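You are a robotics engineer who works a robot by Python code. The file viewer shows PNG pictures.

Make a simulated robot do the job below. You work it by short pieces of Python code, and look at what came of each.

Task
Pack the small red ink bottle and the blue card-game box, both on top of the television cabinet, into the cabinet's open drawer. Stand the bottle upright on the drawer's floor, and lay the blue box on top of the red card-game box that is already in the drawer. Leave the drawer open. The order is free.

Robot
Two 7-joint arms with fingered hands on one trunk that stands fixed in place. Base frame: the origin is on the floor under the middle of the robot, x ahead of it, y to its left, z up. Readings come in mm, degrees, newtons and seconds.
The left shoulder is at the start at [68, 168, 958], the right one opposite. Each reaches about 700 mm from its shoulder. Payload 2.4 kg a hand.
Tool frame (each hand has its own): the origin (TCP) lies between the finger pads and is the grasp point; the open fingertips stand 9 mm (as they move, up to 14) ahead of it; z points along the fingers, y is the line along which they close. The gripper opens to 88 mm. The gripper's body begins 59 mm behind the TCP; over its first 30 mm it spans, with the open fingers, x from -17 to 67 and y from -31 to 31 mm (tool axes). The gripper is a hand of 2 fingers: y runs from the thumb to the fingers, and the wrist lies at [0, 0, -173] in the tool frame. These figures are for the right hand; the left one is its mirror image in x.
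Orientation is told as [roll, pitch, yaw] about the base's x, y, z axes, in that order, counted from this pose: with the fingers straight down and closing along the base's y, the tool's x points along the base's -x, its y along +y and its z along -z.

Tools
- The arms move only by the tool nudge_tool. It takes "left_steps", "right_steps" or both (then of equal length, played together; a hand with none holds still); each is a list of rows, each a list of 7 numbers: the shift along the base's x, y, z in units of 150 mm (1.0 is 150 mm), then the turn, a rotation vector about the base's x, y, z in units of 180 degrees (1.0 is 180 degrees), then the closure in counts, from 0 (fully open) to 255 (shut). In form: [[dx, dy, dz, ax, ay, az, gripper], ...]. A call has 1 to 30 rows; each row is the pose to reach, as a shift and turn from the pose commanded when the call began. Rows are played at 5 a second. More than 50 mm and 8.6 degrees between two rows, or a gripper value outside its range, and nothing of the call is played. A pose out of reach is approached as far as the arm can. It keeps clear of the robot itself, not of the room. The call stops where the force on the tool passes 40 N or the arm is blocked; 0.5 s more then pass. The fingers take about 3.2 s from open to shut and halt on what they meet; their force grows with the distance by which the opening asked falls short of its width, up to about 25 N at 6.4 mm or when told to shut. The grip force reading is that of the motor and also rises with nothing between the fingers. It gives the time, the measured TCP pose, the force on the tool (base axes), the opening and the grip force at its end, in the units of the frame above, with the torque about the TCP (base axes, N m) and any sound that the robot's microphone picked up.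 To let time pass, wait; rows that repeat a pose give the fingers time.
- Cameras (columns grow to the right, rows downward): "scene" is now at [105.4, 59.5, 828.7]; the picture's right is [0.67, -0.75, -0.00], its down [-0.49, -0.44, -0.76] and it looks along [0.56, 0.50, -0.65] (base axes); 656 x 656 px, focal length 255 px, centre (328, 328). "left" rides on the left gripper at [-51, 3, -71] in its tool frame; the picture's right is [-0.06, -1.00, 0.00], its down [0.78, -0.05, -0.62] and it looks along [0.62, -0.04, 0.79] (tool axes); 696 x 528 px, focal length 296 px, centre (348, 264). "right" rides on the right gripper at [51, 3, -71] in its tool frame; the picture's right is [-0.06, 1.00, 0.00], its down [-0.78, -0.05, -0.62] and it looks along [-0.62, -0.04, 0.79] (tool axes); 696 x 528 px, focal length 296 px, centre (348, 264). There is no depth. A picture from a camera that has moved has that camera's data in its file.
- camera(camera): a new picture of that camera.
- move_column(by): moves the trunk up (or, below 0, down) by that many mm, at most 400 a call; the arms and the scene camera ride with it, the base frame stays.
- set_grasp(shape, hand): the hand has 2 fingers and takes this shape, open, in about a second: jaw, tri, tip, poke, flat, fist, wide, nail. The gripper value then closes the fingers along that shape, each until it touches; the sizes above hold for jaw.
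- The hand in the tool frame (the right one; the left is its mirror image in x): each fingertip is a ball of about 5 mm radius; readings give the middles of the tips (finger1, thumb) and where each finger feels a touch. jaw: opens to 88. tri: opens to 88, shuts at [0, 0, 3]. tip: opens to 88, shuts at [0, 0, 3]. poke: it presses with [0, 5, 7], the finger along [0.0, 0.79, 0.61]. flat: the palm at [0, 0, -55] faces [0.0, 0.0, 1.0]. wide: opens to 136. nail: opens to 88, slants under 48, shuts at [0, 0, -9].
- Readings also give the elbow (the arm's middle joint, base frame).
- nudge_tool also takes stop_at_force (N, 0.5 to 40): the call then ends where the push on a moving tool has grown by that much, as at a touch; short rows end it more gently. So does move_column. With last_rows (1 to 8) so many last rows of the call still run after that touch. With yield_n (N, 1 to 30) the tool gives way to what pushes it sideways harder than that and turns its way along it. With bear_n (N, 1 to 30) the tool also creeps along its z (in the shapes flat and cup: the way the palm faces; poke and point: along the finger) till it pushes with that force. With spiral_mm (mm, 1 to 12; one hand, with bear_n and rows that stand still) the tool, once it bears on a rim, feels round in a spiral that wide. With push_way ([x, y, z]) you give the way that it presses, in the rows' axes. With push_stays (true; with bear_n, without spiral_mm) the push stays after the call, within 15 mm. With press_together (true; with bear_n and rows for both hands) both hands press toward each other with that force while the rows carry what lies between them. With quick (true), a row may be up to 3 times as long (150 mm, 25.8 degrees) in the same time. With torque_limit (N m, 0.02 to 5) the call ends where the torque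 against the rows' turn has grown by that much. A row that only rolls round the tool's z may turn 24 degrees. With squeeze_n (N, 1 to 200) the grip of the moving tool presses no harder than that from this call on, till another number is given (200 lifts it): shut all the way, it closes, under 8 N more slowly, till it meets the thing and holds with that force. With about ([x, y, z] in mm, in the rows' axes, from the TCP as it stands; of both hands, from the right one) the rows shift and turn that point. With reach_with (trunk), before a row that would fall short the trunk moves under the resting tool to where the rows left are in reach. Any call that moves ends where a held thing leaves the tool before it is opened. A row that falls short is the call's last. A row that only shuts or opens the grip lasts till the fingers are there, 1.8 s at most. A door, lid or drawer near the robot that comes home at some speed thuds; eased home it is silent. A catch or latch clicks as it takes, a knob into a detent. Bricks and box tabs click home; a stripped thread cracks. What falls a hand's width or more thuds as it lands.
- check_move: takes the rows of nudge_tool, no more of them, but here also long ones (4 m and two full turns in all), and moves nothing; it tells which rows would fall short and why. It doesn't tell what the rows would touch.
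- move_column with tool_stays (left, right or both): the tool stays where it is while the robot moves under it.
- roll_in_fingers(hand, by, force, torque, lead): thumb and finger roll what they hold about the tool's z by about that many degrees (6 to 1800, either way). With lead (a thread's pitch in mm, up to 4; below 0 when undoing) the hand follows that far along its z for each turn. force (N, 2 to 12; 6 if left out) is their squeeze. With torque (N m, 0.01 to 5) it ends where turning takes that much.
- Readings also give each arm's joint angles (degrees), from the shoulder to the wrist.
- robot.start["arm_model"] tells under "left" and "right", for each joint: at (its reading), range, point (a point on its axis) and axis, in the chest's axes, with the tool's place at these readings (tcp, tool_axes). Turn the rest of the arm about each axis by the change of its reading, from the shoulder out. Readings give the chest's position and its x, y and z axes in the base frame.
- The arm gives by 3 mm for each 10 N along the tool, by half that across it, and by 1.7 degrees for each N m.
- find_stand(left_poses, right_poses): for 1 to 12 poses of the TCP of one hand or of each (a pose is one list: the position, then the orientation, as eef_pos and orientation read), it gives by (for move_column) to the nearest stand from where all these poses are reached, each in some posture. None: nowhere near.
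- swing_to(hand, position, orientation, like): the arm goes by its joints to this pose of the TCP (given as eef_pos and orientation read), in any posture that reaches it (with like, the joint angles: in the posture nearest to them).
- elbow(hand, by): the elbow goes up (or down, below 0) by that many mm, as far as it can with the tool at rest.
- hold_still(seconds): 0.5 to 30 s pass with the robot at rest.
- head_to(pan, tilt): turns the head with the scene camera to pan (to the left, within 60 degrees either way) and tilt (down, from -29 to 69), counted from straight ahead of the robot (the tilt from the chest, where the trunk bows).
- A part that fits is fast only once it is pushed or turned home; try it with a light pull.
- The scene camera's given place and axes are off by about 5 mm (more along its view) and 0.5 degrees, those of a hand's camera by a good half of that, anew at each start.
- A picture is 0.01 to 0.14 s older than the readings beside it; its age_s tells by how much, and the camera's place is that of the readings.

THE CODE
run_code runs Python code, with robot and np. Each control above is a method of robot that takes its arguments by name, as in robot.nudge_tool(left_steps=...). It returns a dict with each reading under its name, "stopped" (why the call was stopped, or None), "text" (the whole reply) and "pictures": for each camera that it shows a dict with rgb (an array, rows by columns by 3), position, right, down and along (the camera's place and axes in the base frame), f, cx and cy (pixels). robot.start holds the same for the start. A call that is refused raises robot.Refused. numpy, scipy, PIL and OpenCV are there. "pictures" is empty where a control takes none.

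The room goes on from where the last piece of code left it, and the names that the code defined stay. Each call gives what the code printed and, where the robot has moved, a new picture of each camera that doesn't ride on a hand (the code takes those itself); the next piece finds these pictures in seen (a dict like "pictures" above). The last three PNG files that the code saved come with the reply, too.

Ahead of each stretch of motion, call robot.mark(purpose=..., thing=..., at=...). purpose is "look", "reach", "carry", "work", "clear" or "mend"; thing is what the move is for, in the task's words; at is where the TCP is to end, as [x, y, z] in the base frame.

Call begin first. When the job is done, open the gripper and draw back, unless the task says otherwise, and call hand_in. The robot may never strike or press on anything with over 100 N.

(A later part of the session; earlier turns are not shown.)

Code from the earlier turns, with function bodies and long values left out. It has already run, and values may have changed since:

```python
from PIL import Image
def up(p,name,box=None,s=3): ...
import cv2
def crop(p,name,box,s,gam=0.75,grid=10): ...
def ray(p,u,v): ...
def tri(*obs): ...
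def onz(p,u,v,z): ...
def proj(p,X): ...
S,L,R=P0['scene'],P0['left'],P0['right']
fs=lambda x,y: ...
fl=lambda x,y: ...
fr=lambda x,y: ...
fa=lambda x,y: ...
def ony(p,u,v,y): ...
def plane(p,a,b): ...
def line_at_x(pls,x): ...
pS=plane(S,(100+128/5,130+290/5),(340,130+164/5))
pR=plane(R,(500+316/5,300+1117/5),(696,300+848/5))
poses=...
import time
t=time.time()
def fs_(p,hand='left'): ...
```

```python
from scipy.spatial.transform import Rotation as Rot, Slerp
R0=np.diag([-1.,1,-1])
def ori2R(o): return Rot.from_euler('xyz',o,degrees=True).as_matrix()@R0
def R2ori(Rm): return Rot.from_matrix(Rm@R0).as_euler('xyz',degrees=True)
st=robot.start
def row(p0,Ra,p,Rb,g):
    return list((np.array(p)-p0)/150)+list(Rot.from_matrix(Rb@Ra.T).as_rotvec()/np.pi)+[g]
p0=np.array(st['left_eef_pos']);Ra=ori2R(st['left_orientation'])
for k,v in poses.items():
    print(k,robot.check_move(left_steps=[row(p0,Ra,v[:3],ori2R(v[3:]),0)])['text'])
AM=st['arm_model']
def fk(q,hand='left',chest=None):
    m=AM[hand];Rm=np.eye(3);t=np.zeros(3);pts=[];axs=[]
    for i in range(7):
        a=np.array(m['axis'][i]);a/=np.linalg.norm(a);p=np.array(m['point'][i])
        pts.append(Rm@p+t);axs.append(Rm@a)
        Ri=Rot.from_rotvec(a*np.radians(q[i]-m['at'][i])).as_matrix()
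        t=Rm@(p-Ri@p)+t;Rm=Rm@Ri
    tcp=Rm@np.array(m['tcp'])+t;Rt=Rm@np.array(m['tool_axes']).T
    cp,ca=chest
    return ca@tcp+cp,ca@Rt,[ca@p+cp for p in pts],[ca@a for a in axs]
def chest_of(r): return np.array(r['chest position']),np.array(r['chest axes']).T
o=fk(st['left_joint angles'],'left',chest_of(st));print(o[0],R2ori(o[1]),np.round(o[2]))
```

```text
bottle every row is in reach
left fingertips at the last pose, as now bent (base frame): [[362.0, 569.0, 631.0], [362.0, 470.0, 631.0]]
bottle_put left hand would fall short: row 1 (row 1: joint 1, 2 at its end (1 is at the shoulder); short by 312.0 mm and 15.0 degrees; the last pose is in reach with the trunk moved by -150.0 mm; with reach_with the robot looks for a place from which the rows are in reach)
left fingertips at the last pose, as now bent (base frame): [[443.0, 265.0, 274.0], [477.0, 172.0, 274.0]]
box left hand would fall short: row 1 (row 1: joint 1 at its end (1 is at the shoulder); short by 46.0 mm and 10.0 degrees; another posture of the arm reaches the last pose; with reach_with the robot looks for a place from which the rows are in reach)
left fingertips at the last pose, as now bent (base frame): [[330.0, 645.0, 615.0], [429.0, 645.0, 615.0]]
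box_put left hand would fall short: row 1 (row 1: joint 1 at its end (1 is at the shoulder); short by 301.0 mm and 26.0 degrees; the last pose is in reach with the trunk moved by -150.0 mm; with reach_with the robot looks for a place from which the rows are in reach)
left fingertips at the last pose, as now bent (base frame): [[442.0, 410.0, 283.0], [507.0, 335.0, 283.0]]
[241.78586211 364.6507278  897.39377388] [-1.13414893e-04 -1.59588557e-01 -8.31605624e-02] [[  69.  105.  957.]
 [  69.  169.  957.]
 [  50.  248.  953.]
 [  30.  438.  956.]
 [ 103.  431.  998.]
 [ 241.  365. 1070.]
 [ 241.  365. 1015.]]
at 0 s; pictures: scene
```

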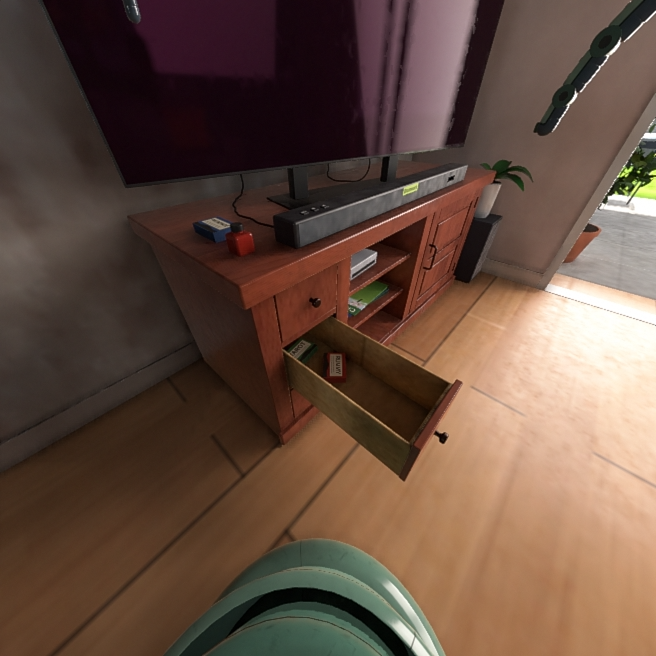

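```python
from scipy.optimize import least_squares
rng=np.array(AM['left']['range'],float)
def ik(p,o,chest,q0,w=0.05):
    Rt=ori2R(o)
    def f(q):
        a=fk(q,'left',chest)
        return np.r_[a[0]-p,np.degrees(Rot.from_matrix(a[1]@Rt.T).as_rotvec())*3,w*(q-q0)]
    s=least_squares(f,np.clip(q0,rng[:,0]+1,rng[:,1]-1),bounds=(rng[:,0],rng[:,1]))
    return s.x,np.linalg.norm(s.fun[:6]),fk(s.x,'left',chest)[2]
ch0=chest_of(st)
for q0 in ([40,60,0,90,-60,80,-60],[20,50,10,90,-60,80,-60],[60,70,-20,90,-60,80,-60]):
    q,e,pts=ik([325,522,910],[0,-20,0],ch0,np.array(q0,float));print(q.round(),round(e,1),pts[3].round(),pts[5].round())
for bow,cx in ((11.3,53),(25,115)):
    ch=(np.array([cx,2.6,770]),Rot.from_euler('y',bow,degrees=True).as_matrix())
    q=np.array([40,60,0,90,-60,80,-60.])
    for p,o in [([325,522,720],[0,-20,0]),([362,522,632],[0,-20,0]),([400,330,680],[0,-20,0]),([455,220,450],[0,-20,0]),([455,220,275],[0,-20,0]),([400,330,680],[0,-25,45]),([380,645,615],[0,-28,90]),([400,330,680],[0,-28,60]),([474,373,283],[0,-28,41])]:
        q,e,pts=ik(p,o,ch,q);print(bow,p,q.round(),round(e,1),pts[3].round(),pts[5].round())
```

```text
[  19.   75.   40.   85. -108.  115. -106.] 0.1 [ 97. 435. 908.] [ 266.  522. 1073.]
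[  13.   77.   43.   85. -105.  112. -105.] 0.1 [ 90. 436. 915.] [ 266.  522. 1073.]
[  61.  106.  -38.   85.  -75.   84. -105.] 0.1 [  39.  433. 1011.] [ 266.  522. 1073.]
11.3 [325, 522, 720] [  19.   75.   40.   85. -108.  115. -106.] 0.1 [ 98. 435. 718.] [266. 522. 883.]
11.3 [362, 522, 632] [  17.   67.   30.   84. -114.  102. -108.] 0.0 [103. 424. 679.] [303. 522. 795.]
11.3 [400, 330, 680] [  47.   61.   -1.  115. -110.  115.  -65.] 0.1 [168. 405. 676.] [341. 330. 843.]
11.3 [455, 220, 450] [  33.   39.  -27.  104. -145.   86.  -60.] 0.1 [173. 329. 573.] [396. 220. 613.]
11.3 [455, 220, 275] [  30.   26.  -34.   66. -154.   53.  -69.] 0.1 [172. 274. 538.] [396. 220. 438.]
11.3 [400, 330, 680] [  65.   69.  -30.  120. -116.  115.  -12.] 0.2 [173. 415. 720.] [348. 278. 837.]
11.3 [380, 645, 615] [  74.   69.  -39.   45. -139.   86.  -32.] 0.3 [180. 415. 734.] [380. 563. 768.]
11.3 [400, 330, 680] [  84.   70.  -55.  119. -115.  115.    7.] 0.1 [181. 416. 750.] [359. 260. 833.]
11.3 [474, 373, 283] [  51.   39.  -75.   46. -142.   37.  -15.] 0.2 [221. 319. 598.] [413. 320. 436.]
25 [325, 522, 720] [ -10.   72.   81.   93.  -99.  115. -106.] 0.2 [101. 434. 714.] [266. 522. 882.]
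25 [362, 522, 632] [ -12.   68.   65.   94. -101.   97. -106.] 0.0 [ 93. 429. 694.] [303. 522. 795.]
25 [400, 330, 680] [-13.  83.  61. 128. -91.  94. -58.] 0.1 [136. 440. 749.] [341. 330. 843.]
25 [455, 220, 450] [ -66.  118.   55.  120. -132.   53.  -14.] 0.1 [277. 397. 746.] [396. 220. 613.]
25 [455, 220, 275] [ -66.  147.   18.   97. -164.   20.   39.] 57.8 [361. 309. 734.] [398. 243. 495.]
25 [400, 330, 680] [ 28. 142. -12. 134. -82.  48.  -1.] 0.2 [147. 340. 974.] [348. 278. 837.]
25 [380, 645, 615] [  4. 114. -18.  66. -79.  55. -18.] 0.2 [191. 419. 849.] [380. 564. 768.]
25 [400, 330, 680] [ 23. 136.  -3. 134. -87.  62.  19.] 0.1 [164. 357. 956.] [359. 260. 833.]
25 [474, 373, 283] [  43.   47.  -50.   70. -158.   47.  -13.] 0.2 [210. 354. 581.] [413. 320. 436.]
at 0 s; pictures: none, as the robot has not moved
```

```python
pre=[322,520,738];ori=[0,-22,0]
q,e,pts=ik(pre,ori,ch0,np.array([30,62,-10,85,-120,75,-100.]));print(q.round(),e,pts[3].round())
robot.mark(purpose='reach',thing='small red ink bottle',at=[362,522,632])
r=robot.swing_to(hand='left',position=pre,orientation=ori,like=[float(x) for x in q])
print(r['text'])
def shot(c): return robot.camera(camera=c)['pictures'][c]
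L1=shot('left');up(L1,'l.png',None,1.7)
```

```text
[  -1.   53.   45.   91. -120.   95. -114.] 0.08183702302774923 [ 57. 397. 810.]
time: 3.0
left_eef_pos: [321.6, 519.9, 738.4]
left_orientation: [-0.3, -22.0, 0.0]
left_ft_force: [-0.4, 0.4, -0.1]
left_torque: [0.0, 0.0, 0.03]
left_finger_gap: 88.1
left_grip_force: 0.0
left_shape: jaw
left_fingertips: [[0.3, 48.6, 3.4], [-0.3, -49.6, 3.1]]
left_joint angles: [-4.4, 54.8, 45.6, 91.7, -117.0, 92.8, -112.8]
left_elbow: [49.1, 398.0, 819.1]
right_eef_pos: [354.5, 46.9, 825.7]
right_orientation: [-0.1, 0.1, 0.0]
right_ft_force: [1.5, 0.4, 1.0]
right_torque: [-0.02, 0.03, 0.01]
right_finger_gap: 87.9
right_grip_force: 0.1
right_shape: jaw
right_fingertips: [[0.3, 49.4, 3.9], [0.1, -49.9, 2.6]]
right_joint angles: [85.9, 8.3, -65.2, 105.9, 80.4, -115.3, 2.0]
right_elbow: [335.6, -181.3, 900.8]
trunk travel left (down, up): [-190.0, 660.0]
chest position: [52.7, 2.7, 960.2]
chest axes: [[0.9806, -0.0004, -0.1961], [0.0, 1.0, -0.0019], [0.1961, 0.0019, 0.9806]]
head pan, tilt: [41.8, 40.7]
at 3 s; pictures: scene, l.png
```

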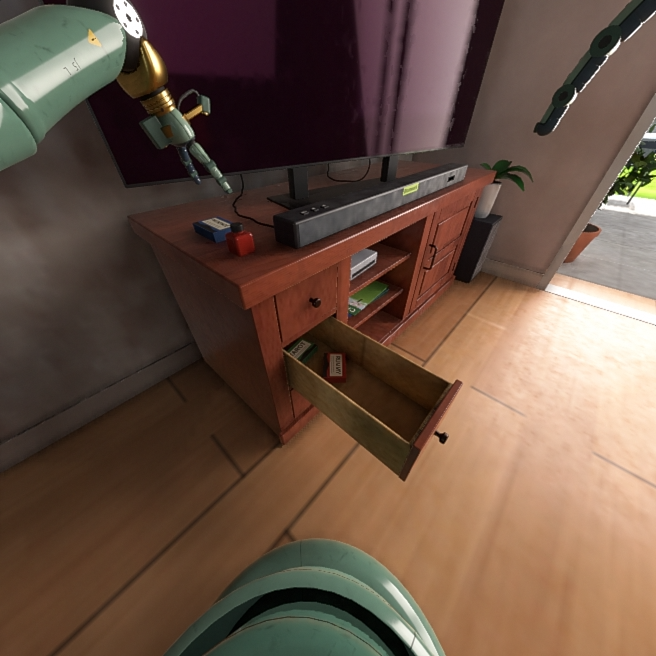

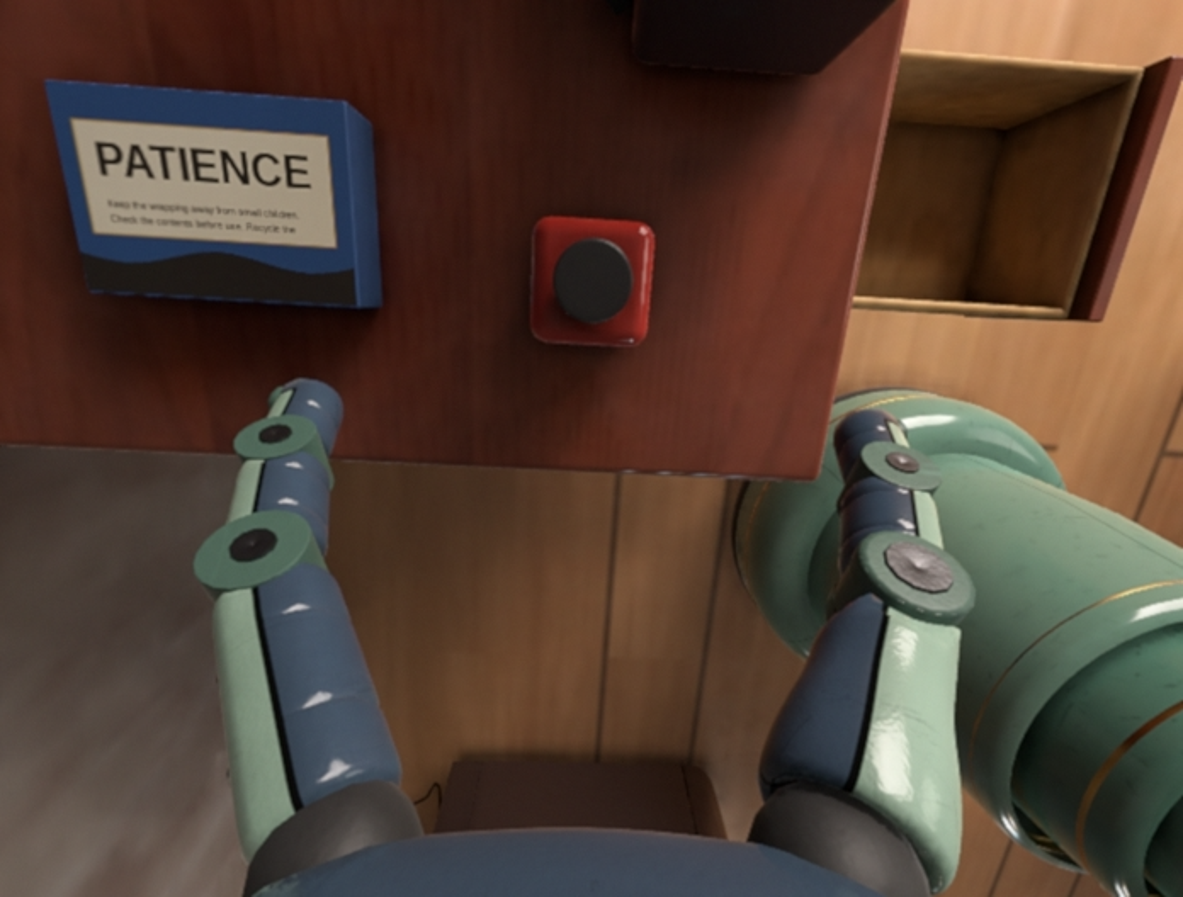

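```python
S1=seen['scene']
f1=lambda x,y:(x/1.7,y/1.7)
print('cap',tri((S,*fa(620,262)),(L1,*f1(592,281))))
print('box top near-front',tri((S,*fa(365,358)),(L1,*f1(356,306))))
print('box top near-back',tri((S,*fa(138,256)),(L1,*f1(86,292))))
print('box top far-back',tri((S,*fa(420,178)),(L1,*f1(46,80))))
print('box bottom near-front',tri((S,*fa(397,475)),(L1,*f1(383,307))))
print('corner',tri((S,*fs(97,133)),(L1,*f1(817,478))),tri((L,*fl(590,403)),(L1,*f1(817,478))))
print('drawer far front',tri((R,*fr(102,671)),(L1,*f1(1183,59))),tri((R,*fr(129,669)),(L1,*f1(1170,58))))
print('drawer near front',tri((R,*fr(93,257)),(L1,*f1(1101,320))))
print('drawer floor corner',tri((R,*fr(144,562)),(L1,*f1(1003,130))))
for z in (640,645,650):
    print(z,[onz(L1,*f1(*q),z) for q in [(531,281),(652,285),(595,217),(590,346)]])
crop(S1,'a.png',(120,50,280,280),4.5,0.7,20)
crop(L1,'b.png',(290,100,410,220),7,0.7)
```

```text
cap (array([353.1, 517.5, 662.3]), [4.5, 4.5])
box top near-front (array([341.3, 601.3, 629.8]), [5.3, 5.3])
box top near-back (array([341.2, 694. , 629.6]), [6.2, 6.2])
box top far-back (array([406.6, 695.3, 628. ]), [5.8, 5.8])
box bottom near-front (array([340.6, 600.1, 607.1]), [5.0, 5.0])
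corner (array([274.2, 408.4, 607.1]), [3.2, 3.2]) (array([271.8, 410.6, 608.7]), [0.0, 0.0])
drawer far front (array([545.9,  75.9, 388.8]), [1.3, 1.3]) (array([543.8,  90.2, 392.7]), [1.2, 1.2])
drawer near front (array([354.5,  75.1, 390.6]), [1.0, 1.0])
drawer floor corner (array([531.8, 109.6, 266.4]), [1.3, 1.3])
640 [array([348.8, 540. , 640. ]), array([349.9, 498.2, 640. ]), array([370.3, 519.2, 640. ]), array([328. , 518.5, 640. ])]
645 [array([348.6, 539.6, 645. ]), array([349.7, 498.9, 645. ]), array([369.5, 519.4, 645. ]), array([328.4, 518.7, 645. ])]
650 [array([348.5, 539.1, 650. ]), array([349.5, 499.6, 650. ]), array([368.8, 519.5, 650. ]), array([328.8, 518.8, 650. ])]
at 3 s; pictures: a.png, b.png
```

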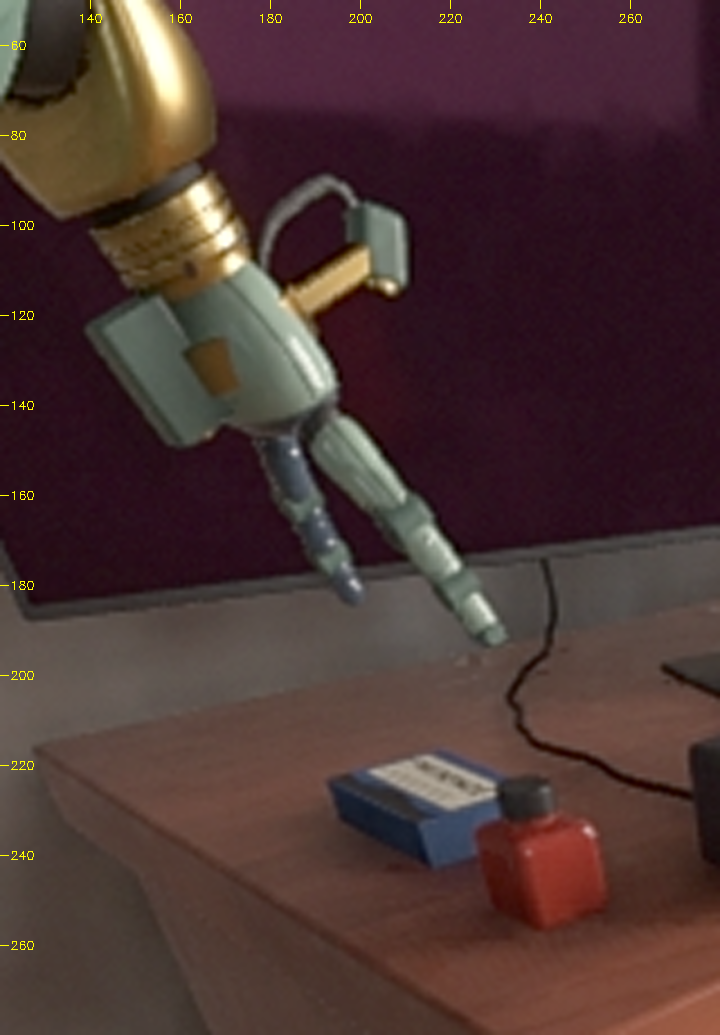

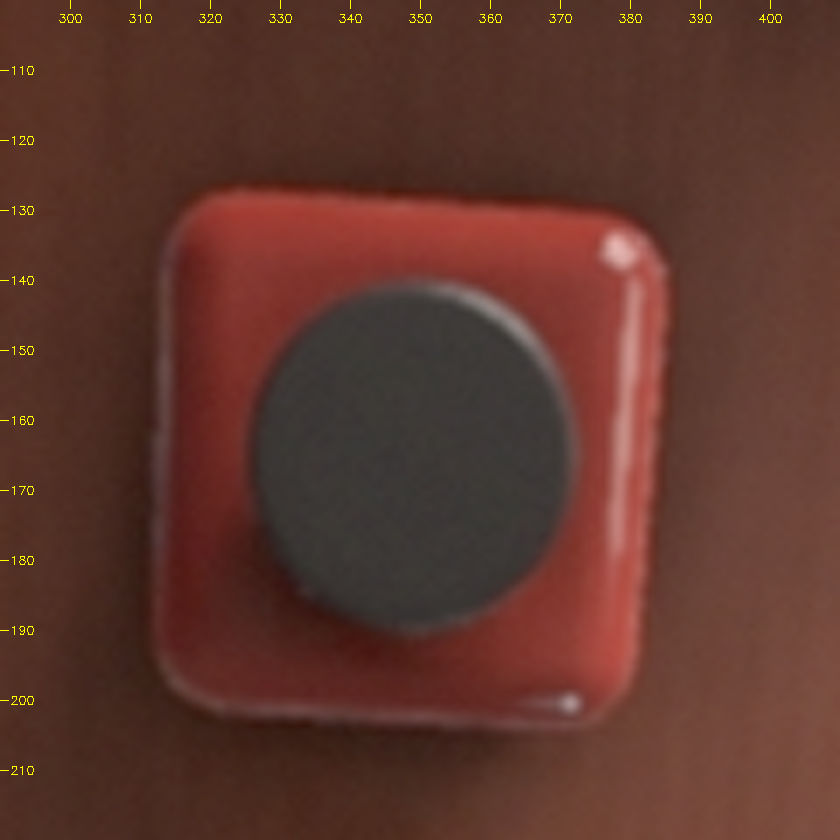

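```python
def corr(p,x):
    B=np.stack([p['right'],p['down'],p['along']],1)
    B2=B@Rot.from_rotvec(np.radians(x[3:6])).as_matrix()
    q=dict(p);q['position']=p['position']+B@x[:3];q['right'],q['down'],q['along']=B2.T
    return q
def pose(r,h='left'): return np.array(r[h+'_eef_pos']),ori2R(r[h+'_orientation'])
r1=r
pL,RL=pose(r1)
tips=[pL+RL@np.array(t) for t in r1['left_fingertips']]
print('tips in scene',(proj(S1,tips)-[120,50])*4.5,'in L',proj(L1,tips)*1.7)
pRr,RRr=pose(st,'right');tipsR=[pRr+RRr@np.array(t) for t in st['right_fingertips']]
print('right tips',proj(S,tipsR),proj(R,tipsR)*1.5)
pl0,Rl0=pose(st);print(proj(S,[pl0+Rl0@np.array(t) for t in st['left_fingertips']]))
def marks(p,pts,name,box,s,gam=0.7,lines=()):
    crop(p,name,box,s,gam,20)
    im=np.array(Image.open(name))
    T=lambda X:tuple(int(round(v)) for v in (proj(p,X)-box[:2])*s)
    for X in pts: cv2.circle(im,T(X),3,(0,255,0),-1)
    for a,b in lines: cv2.line(im,T(a),T(b),(0,255,255),1,cv2.LINE_AA)
    Image.fromarray(im).save(name)
marks(S1,tips,'a.png',(170,140,250,210),12)
marks(L1,tips,'b.png',(110,190,590,360),2.6)
marks(S,tipsR,'c.png',(515,80,595,150),12)
```

```text
tips in scene [[323.37742735 580.52327976]
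 [461.07341589 618.13633092]] in L [[316.55215835 406.3521212 ]
 [867.33529058 433.44428266]]
right tips [[544.51433161 121.44304658]
 [805.37151877 126.48393942]] [[766.79877958 348.4244352 ]
 [281.04491085 378.90869786]]
[[122.52360059   7.55930247]
 [174.65772119 -23.12843545]]
at 3 s; pictures: a.png, b.png, c.png
```

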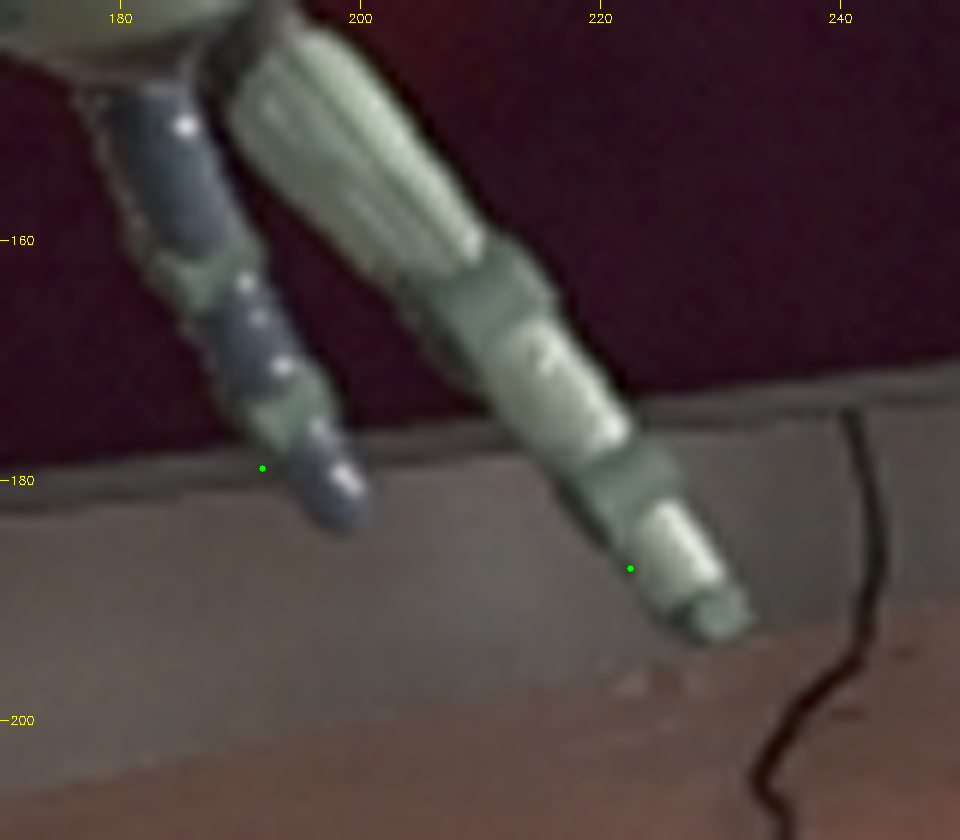

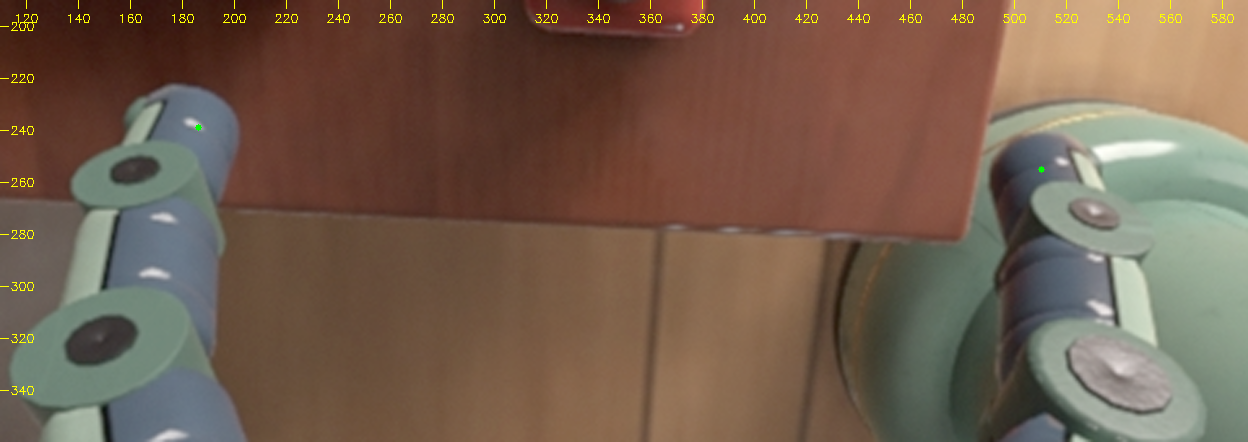

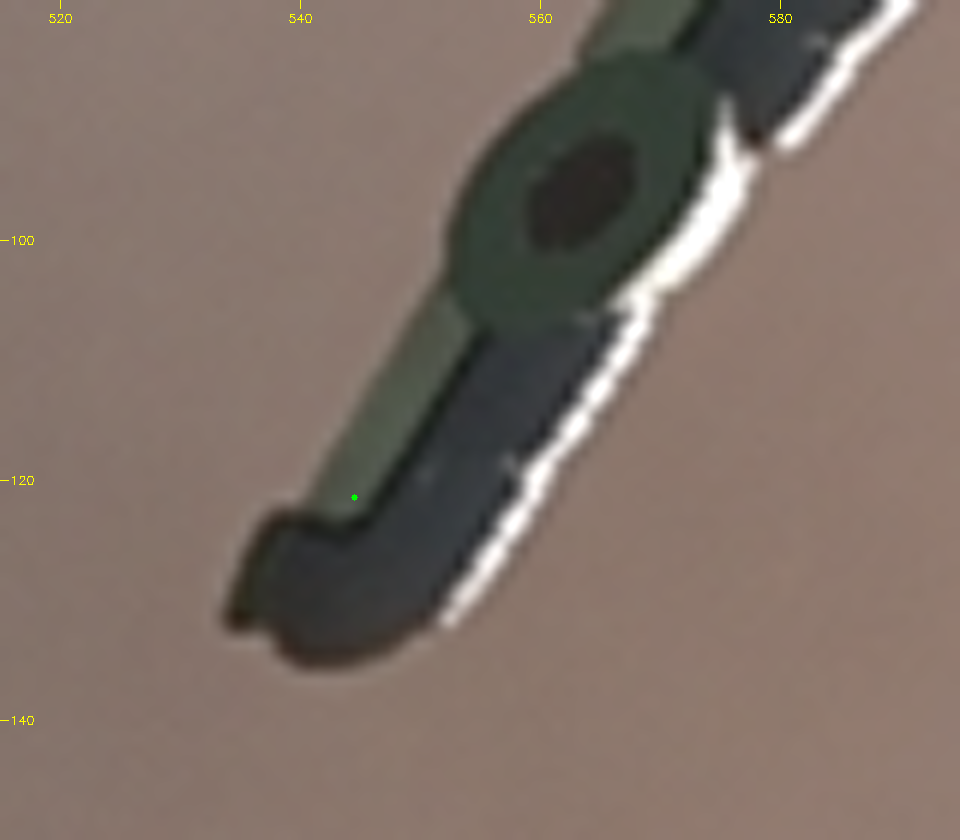

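```python
PIC={'S':('scene',S),'S1':('scene',S1),'L':('left',L),'L1':('left',L1),'R':('right',R)}
OBS={
'cap':[('S',fa(620,262)),('L1',(290+413/7,100+457/7))],
'b_nf':[('S',fa(365,358)),('L1',f1(356,306))],
'b_nb':[('S',fa(138,256)),('L1',f1(86,292))],
'b_fb':[('S',fa(420,178)),('L1',f1(46,80))],
'b_bot':[('S',fa(397,475)),('L1',f1(383,307))],
'bl1':[('S',fa(443,335)),('L1',f1(337,249))],
'bl2':[('S',fa(235,237)),('L1',f1(92,234))],
'bl3':[('S',fa(385,192)),('L1',f1(70,118))],
'corner':[('S',fs(97,133)),('L1',f1(817,478)),('L',fl(590,403))],
'd_no':[('S',fs(999,949)),('R',fr(93,257)),('L1',f1(1101,320))],
'd_ni':[('S',fs(969,925)),('R',fr(126,256))],
'd_fo':[('S',fs(1213,612)),('R',fr(102,671))],
'd_fi':[('S',fs(1186,597)),('R',fr(129,669)),('L1',f1(1170,58))],
'd_bot':[('S',fs(921,1106)),('R',fr(82,226))],
'd_floor':[('R',fr(144,562)),('L1',f1(1003,130))],
'rim_fi':[('S',fs(1146,617)),('R',fr(143,647)),('L1',f1(1138,71))],
'ud':[('S',fs(311,412)),('R',fr(1005,190))],
'plinth':[('S',fs(306,875)),('R',fr(620,30)),('L',fl(755,238))],
'fT':[('S',fs(117,1078)),('L',fl(706,668))],
'fT2':[('S',fs(1030,510)),('R',fr(253,835))],
'r1':[('S',(329.8,353.9)),('R',(533.7,140.6))],'r2':[('S',(342,353.8)),('R',(517.6,153.1))],
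'r3':[('S',(342.5,376)),('R',(498.1,123))],'r4':[('S',(329.7,376.2)),('R',(515.1,109.6))],
'g1':[('S',(302.7,339.7)),('R',(590.3,130.7))],'g2':[('S',(311.4,344)),('R',(572.1,134.9))],
'knobU':[('S',fs(484,213)),('R',(622,149))],'knobD':[('S',fs(1121,888)),('R',fr(55,453))],
'lab':[('S',(110+902/3,150+117/3)),('R',(500+431/5,300+600/5))],
}
KNOWN=[('S1',(170+336/12,140+497/12),tips[0],0.7),('S1',(170+703/12,140+600/12),tips[1],0.7),('S',(515+345/12,80+585/12),tipsR[0],1.5),
 ('L1',(110+187/2.6,190+127/2.6),tips[0],3),('L1',(110+1043/2.6,190+172/2.6),tips[1],3),
 ('R',(765/1.5,362/1.5),tipsR[0],4),('R',(298/1.5,387/1.5),tipsR[1],4)]
SAMEZ=[['r1','r2','r3','r4'],['b_nf','b_nb','b_fb','bl1','bl2','bl3'],['d_no','d_ni','d_fo','d_fi'],['g1','g2']]
CI={'scene':0,'left':6,'right':12}
def bundle(verbose=True):
    names=list(OBS)
    X0=np.concatenate([tri(*[(PIC[k][1],*uv) for k,uv in OBS[n]])[0] for n in names])
    sig=np.array([4,4,7,.5,.5,.5]+[2.5,2.5,4,.3,.3,.3]*2)
    def f(x):
        C={k:corr(p,x[CI[c]:CI[c]+6]) for k,(c,p) in PIC.items()}
        X=dict(zip(names,x[18:].reshape(-1,3)));res=[x[:18]/sig]
        for n in names:
            for k,uv in OBS[n]: res.append((proj(C[k],X[n])-uv)/0.6)
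        for k,uv,Xk,s in KNOWN: res.append((proj(C[k],Xk)-uv)/s)
        res.append([X['fT'][2],X['fT2'][2]])
        for g in SAMEZ:
            z=np.array([X[n][2] for n in g]);res.append((z-z.mean())/0.5)
        return np.concatenate(res)
    s=least_squares(f,np.r_[np.zeros(18),X0],loss='soft_l1')
    X=dict(zip(names,s.x[18:].reshape(-1,3)))
    if verbose:
        print(s.x[:18].reshape(3,6).round(2),'cost',s.cost,'max',np.abs(s.fun).max())
        for n in names: print(n,X[n].round(1))
    return {c:s.x[i:i+6] for c,i in CI.items()},X
CE,X=bundle()
Lc=corr(L1,CE['left']);Sc=corr(S,CE['scene']);Rc=corr(R,CE['right'])
for z in (645,650):
    print(z,[onz(Lc,290+a/7,100+b/7,z) for a,b in [(161,280),(155,630),(667,290),(637,660),(240,188),(600,213),(230,712),(570,726)]])
```

```text
[[-0.01 -0.05 -4.76  0.16 -0.62 -0.49]
 [ 0.75 -0.06  0.47  0.03 -0.2  -0.05]
 [-1.43 -1.42 -3.95 -0.03 -0.22  0.03]] cost 13.958216362585425 max 1.742836254106237
cap [349.  519.2 666.3]
b_nf [336.9 603.4 631.5]
b_nb [336.3 697.5 631.4]
b_fb [400.9 695.9 631.5]
b_bot [336.4 601.8 609.9]
bl1 [355.8 608.6 631.3]
bl2 [355.7 691.4 631.4]
bl3 [390.6 690.8 631.5]
corner [271.9 411.1 608.6]
d_no [353.2  73.5 386.3]
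d_ni [353.4  86.3 386.4]
d_fo [546.2  73.5 386.3]
d_fi [544.9  87.1 386.3]
d_bot [352.5  73.  243.6]
d_floor [532.7 107.  258.7]
rim_fi [540.2  96.  373.1]
ud [351.2 433.6 409.6]
plinth [286.1 417.7  71.5]
fT [1.450e+02 4.396e+02 1.000e-01]
fT2 [933.4 248.4   0. ]
r1 [498.7 413.3 269. ]
r2 [522.5 387.4 269. ]
r3 [460.3 332.4 269. ]
r4 [437.7 358.8 269. ]
g1 [487.1 520.7 267.3]
g2 [492.8 487.4 267.3]
knobU [450.  412.4 483.6]
knobD [449.   52.  317.3]
lab [873.9 438.8 652.9]
645 [array([362. , 539.4, 645. ]), array([335. , 539.2, 645. ]), array([363.6, 499.2, 645. ]), array([334.8, 499. , 645. ]), array([369. , 533.4, 645. ]), array([368.9, 505. , 645. ]), array([328.7, 532.8, 645. ]), array([329.1, 504.2, 645. ])]
650 [array([361.4, 538.9, 650. ]), array([335.2, 538.8, 650. ]), array([363. , 499.8, 650. ]), array([335. , 499.7, 650. ]), array([368.3, 533.1, 650. ]), array([368.2, 505.5, 650. ]), array([329.1, 532.5, 650. ]), array([329.5, 504.7, 650. ])]
at 3 s; pictures: none, as the robot has not moved
```

```python
CUR={'p':np.array(pre,float),'R':ori2R(ori),'g':0}
from scipy.interpolate import PchipInterpolator
def plan(wps,v=32,w=6.5,nmin=3):
    ps=[CUR['p']]+[np.array(x[0],float) for x in wps]
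    os_=[R2ori(CUR['R'])]+[np.array(x[1],float) for x in wps]
    gs=[CUR['g']]+[x[2] for x in wps]
    d=[max(np.linalg.norm(ps[i+1]-ps[i])/v,np.degrees(Rot.from_matrix(ori2R(os_[i+1])@ori2R(os_[i]).T).magnitude())/w,1e-3) for i in range(len(wps))]
    s=np.r_[0,np.cumsum(d)]
    sp=PchipInterpolator(s,np.c_[ps,os_,gs])
    n=max(nmin,int(np.ceil(s[-1]))+2)
    vel=np.minimum(1,np.minimum(np.arange(1,n+1),np.arange(n,0,-1))/3.)
    u=np.cumsum(vel)/vel.sum()*s[-1]
    Y=sp(np.minimum(u,s[-1]))
    rows=[[float(a) for a in row(CUR['p'],CUR['R'],y[:3],ori2R(y[3:6]),float(np.clip(round(y[6]),0,255)))] for y in Y]
    return rows,Y
def brief(r):
    for k in r:
        if k.startswith('left') or k in('stopped','time','chest position','chest axes','right_eef_pos') or 'sound' in k or 'trunk' in k: print(k,r[k])
def go(wps,v=32,w=6.5,nmin=3,**kw):
    rows,Y=plan(wps,v,w,nmin)
    r=robot.nudge_tool(left_steps=rows,**kw)
    if r['stopped']:
        CUR['p'],CUR['R']=pose(r)
    else:
        CUR['p']=Y[-1,:3].copy();CUR['R']=ori2R(Y[-1,3:6])
    CUR['g']=Y[-1,6]
    print('\n'.join(l for l in r['text'].split('\n') if not l.startswith('right_')));return r
def grip(g,n=1,**kw):
    r=robot.nudge_tool(left_steps=[[0,0,0,0,0,0,g]]*n,**kw);CUR['g']=g
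    print('\n'.join(l for l in r['text'].split('\n') if not l.startswith('right_')));return r
robot.mark(purpose='reach',thing='small red ink bottle',at=[348,519.5,634])
wp=[([348,519.5,634],[0,-22,0],70)]
print(robot.check_move(left_steps=plan(wp,24)[0])['text'])
r=go(wp,24)
L2=shot('left');up(L2,'l.png',None,1.5);S2=shot('scene');crop(S2,'a.png',(170,130,300,280),6)
```

```text
every row is in reach
left fingertips at the last pose, as now bent (base frame): [[349.0, 569.0, 631.0], [349.0, 470.0, 631.0]]
time: 4.8
left_eef_pos: [347.5, 518.0, 634.8]
left_orientation: [-0.3, -22.0, 0.0]
left_ft_force: [0.7, -0.4, -1.2]
left_torque: [0.01, 0.04, -0.04]
left_finger_gap: 61.2
left_grip_force: 0.1
left_shape: jaw
left_fingertips: [[0.1, 37.1, 4.9], [-0.6, -37.2, 2.5]]
left_joint angles: [3.3, 49.5, 28.8, 77.5, -122.4, 76.3, -119.0]
left_elbow: [72.4, 381.7, 789.8]
left joints allow a turn about the tool's z of: [60.0, -310.0]
trunk travel left (down, up): [-190.0, 660.0]
chest position: [52.9, 2.7, 960.3]
chest axes: [[0.9806, -0.0004, -0.1962], [0.0, 1.0, -0.0018], [0.1962, 0.0018, 0.9806]]
head pan, tilt: [41.8, 40.7]
at 5 s; pictures: scene, l.png, a.png
```

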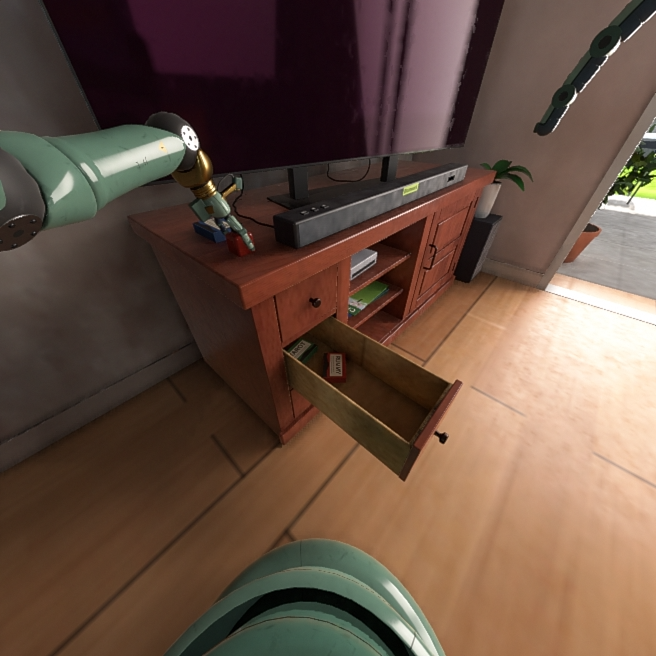

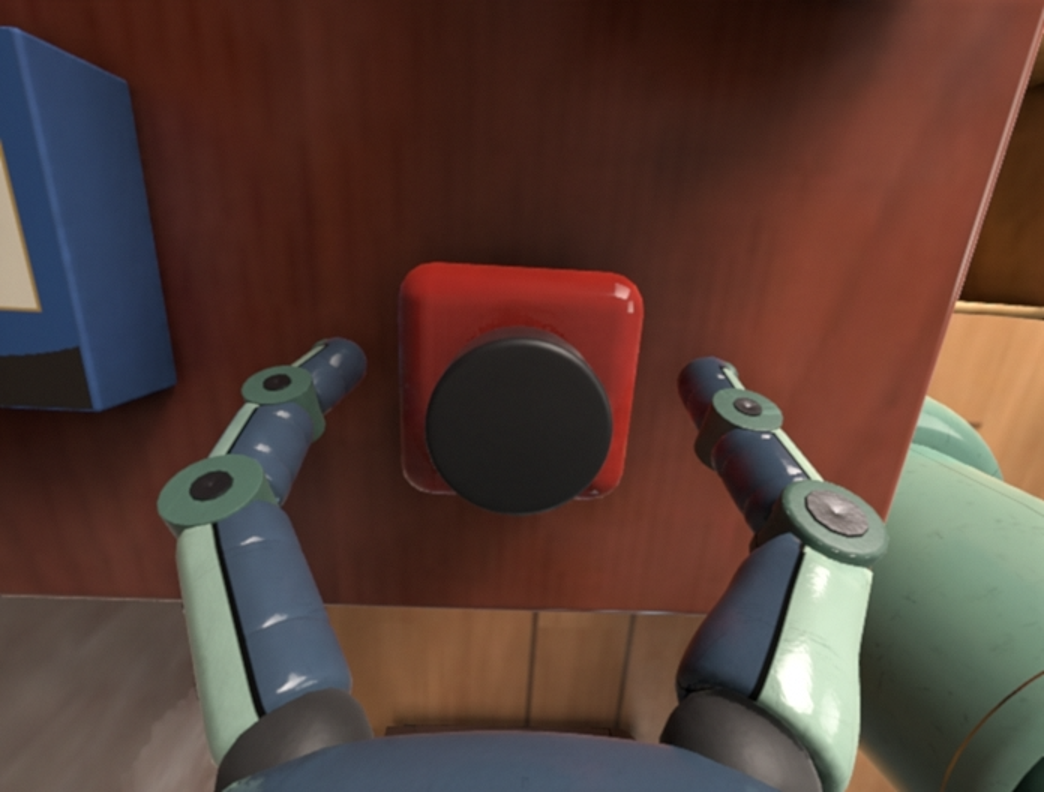

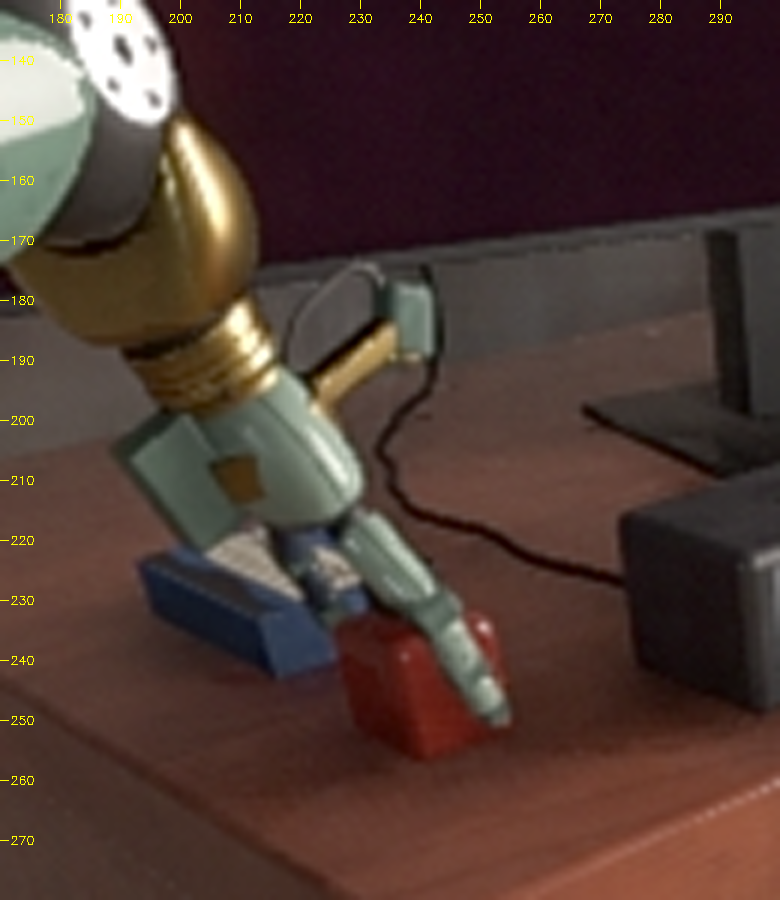

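```python
r2=r
PIC['L2']=('left',L2);f2=lambda x,y:(x/1.5,y/1.5)
OBS['cap'].append(('L2',f2(519,428)));OBS['b_nf'].append(('L2',f2(95,410)));OBS['b_bot'].append(('L2',f2(176,385)));OBS['bl1'].append(('L2',f2(41,312)))
OBS['b_ff']=[('L1',f1(344,100)),('L2',f2(13,27))];OBS['b_fbot']=[('L1',f1(373,122)),('L2',f2(129,80))]
CE,X=bundle(False)
for n in ['cap','b_nf','b_nb','b_fb','b_ff','b_bot','b_fbot']:print(n,X[n].round(1))
r=grip(255,2,squeeze_n=15)
L3=shot('left');up(L3,'l.png',None,1.5)
```

```text
cap [349.3 519.7 665.2]
b_nf [337.1 602.9 632.9]
b_nb [336.4 697.1 632.9]
b_fb [400.8 695.6 633. ]
b_ff [401.  602.4 632.9]
b_bot [336.8 601.9 612.1]
b_fbot [401.1 601.3 612.3]
time: 6.8
left_eef_pos: [347.6, 518.0, 634.9]
left_orientation: [-0.3, -22.0, 0.0]
left_ft_force: [0.2, -0.6, 0.2]
left_mean force: [0.27, -0.07, 0.05]
left_torque: [0.02, -0.02, 0.02]
left_finger_gap: 34.3
left_grip_force: 15.3
left_shape: jaw
left_fingertips: [[-0.7, 23.3, 3.1], [0.7, -22.0, 3.5]]
left_touch: [[0.1, 20.8, 3.0], [-0.6, -19.0, 3.5]]
left_joint angles: [3.3, 49.5, 28.8, 77.5, -122.4, 76.3, -119.0]
left_elbow: [68.9, 380.0, 790.8]
left joints allow a turn about the tool's z of: [60.0, -310.0]
trunk travel left (down, up): [-190.0, 660.0]
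chest position: [52.9, 2.7, 960.3]
chest axes: [[0.9806, -0.0004, -0.1962], [0.0, 1.0, -0.0019], [0.1962, 0.0019, 0.9806]]
head pan, tilt: [41.8, 40.7]
at 7 s; pictures: scene, l.png
```

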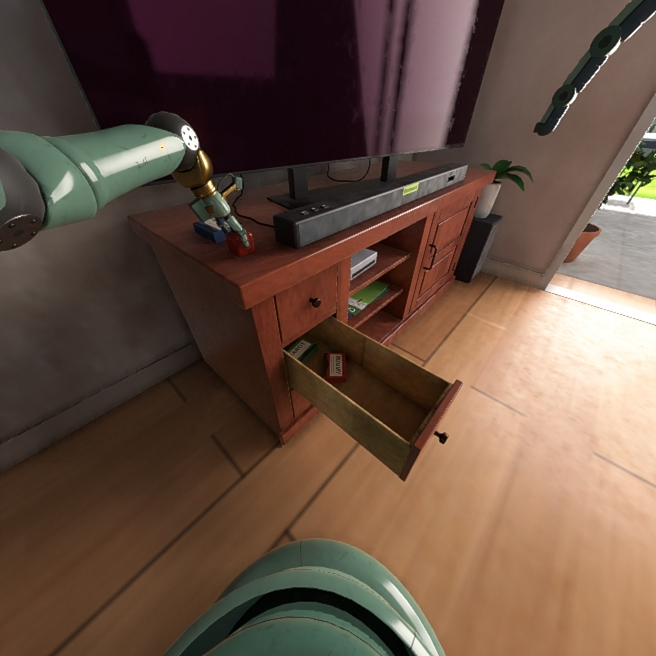

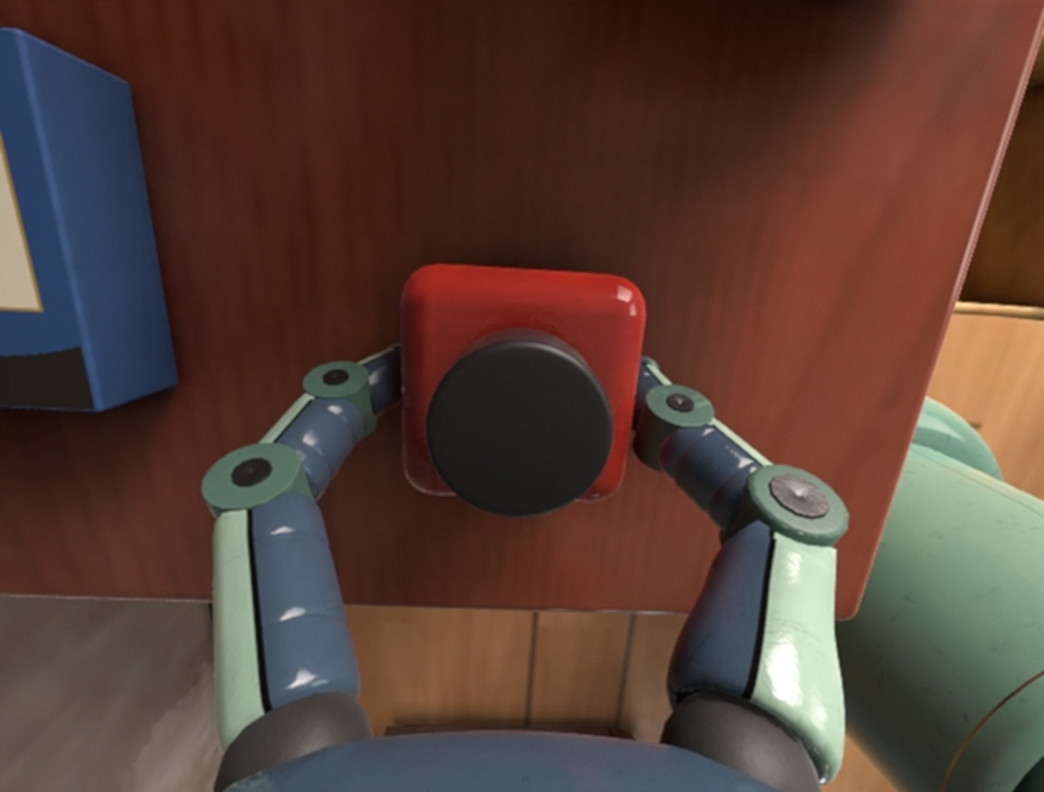

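```python
S2c=corr(S2,CE['scene']);p2,R2=pose(r2)
def intool(pc,uv,p,Rm,y):
    o,d=ray(pc,*uv);o=Rm.T@(o-p);d=Rm.T@d;return (o+d*(y-o[1])/d[1]).round(0)
for nm,q,ys in [('blk top far',(112,452),(20,)),('blk top near',(132,462),(-20,)),('blk low far',(190,548),(20,)),('blk low near',(205,548),(-20,)),('ring',(125,360),(10,)),('wrist',(20,268),(15,)),('wrist',(90,340),(15,)),('cam',(435,290),(-10,)),('cam',(432,355),(-10,)),('cable',(365,260),(0,))]:
    print(nm,[intool(S2c,(170+q[0]/6,130+q[1]/6),p2,R2,y) for y in ys])
wp=[([348,515,676],[0,-22,0],255),([385,380,680],[0,-22,3],255),([470,225,640],[0,-22,6],255)]
rows,Y=plan(wp,30);print(len(rows),Y[:,:3].round());print(robot.check_move(left_steps=rows)['text'])
```

```text
blk top far [array([ 32.,  20., -94.])]
blk top near [array([  40.,  -20., -104.])]
blk low far [array([ 31.,  20., -62.])]
blk low near [array([ 38., -20., -77.])]
ring [array([  17.,   10., -113.])]
wrist [array([  24.,   15., -140.])]
wrist [array([  20.,   15., -119.])]
cam [array([-65., -10., -88.])]
cam [array([-54., -10., -75.])]
cable [array([ -55.,    0., -101.])]
15 [[348. 519. 646.]
 [348. 517. 668.]
 [349. 511. 677.]
 [353. 491. 678.]
 [361. 461. 679.]
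 [370. 427. 680.]
 [380. 394. 680.]
 [390. 368. 680.]
 [400. 343. 677.]
 [412. 318. 673.]
 [425. 294. 667.]
 [439. 271. 659.]
 [454. 247. 650.]
 [465. 232. 643.]
 [470. 225. 640.]]
every row is in reach
left fingertips at the last pose, as now bent (base frame): [[469.0, 248.0, 637.0], [473.0, 203.0, 637.0]]
at 7 s; pictures: scene
```

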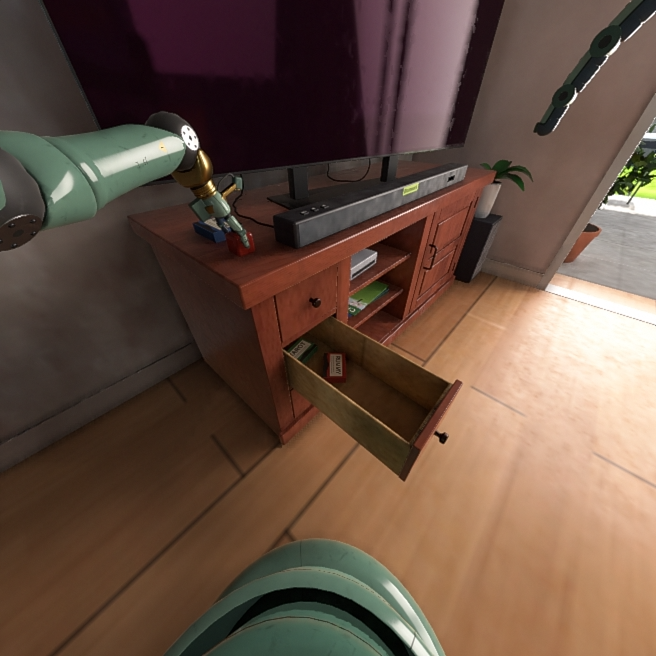

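```python
robot.mark(purpose='carry',thing='small red ink bottle',at=[462,210,275])
wp=[([348,512,674],[0,-22,0],255),([385,380,678],[0,-22,0],255),([462,215,620],[0,-22,0],255)]
c=robot.check_move(left_steps=plan(wp,30)[0])['text'];print(c)
if c.startswith('every'):
    r=go(wp,30);r4=r
    L4=shot('left');up(L4,'l.png',None,1.7)
```

```text
every row is in reach
left fingertips at the last pose, as now bent (base frame): [[463.0, 238.0, 617.0], [463.0, 193.0, 617.0]]
time: 10.2
left_eef_pos: [461.9, 214.4, 621.4]
left_orientation: [-0.2, -22.0, 0.0]
left_ft_force: [1.7, 0.4, -0.9]
left_torque: [-0.01, 0.0, 0.03]
left_finger_gap: 34.6
left_grip_force: 15.3
left_shape: jaw
left_fingertips: [[-0.7, 23.3, 3.1], [0.7, -22.0, 3.5]]
left_touch: [[-0.9, 21.6, 2.5], [-0.1, -18.7, 2.7]]
left_joint angles: [28.1, 31.4, -20.4, 101.6, -152.7, 84.8, -66.6]
left_elbow: [160.9, 301.4, 738.6]
left joints allow a turn about the tool's z of: [130.0, -250.0]
trunk travel left (down, up): [-190.0, 660.0]
chest position: [53.2, 1.1, 960.9]
chest axes: [[0.9803, -0.0002, -0.1973], [0.0, 1.0, -0.001], [0.1973, 0.001, 0.9803]]
head pan, tilt: [41.8, 40.7]
at 10 s; pictures: scene, l.png
```

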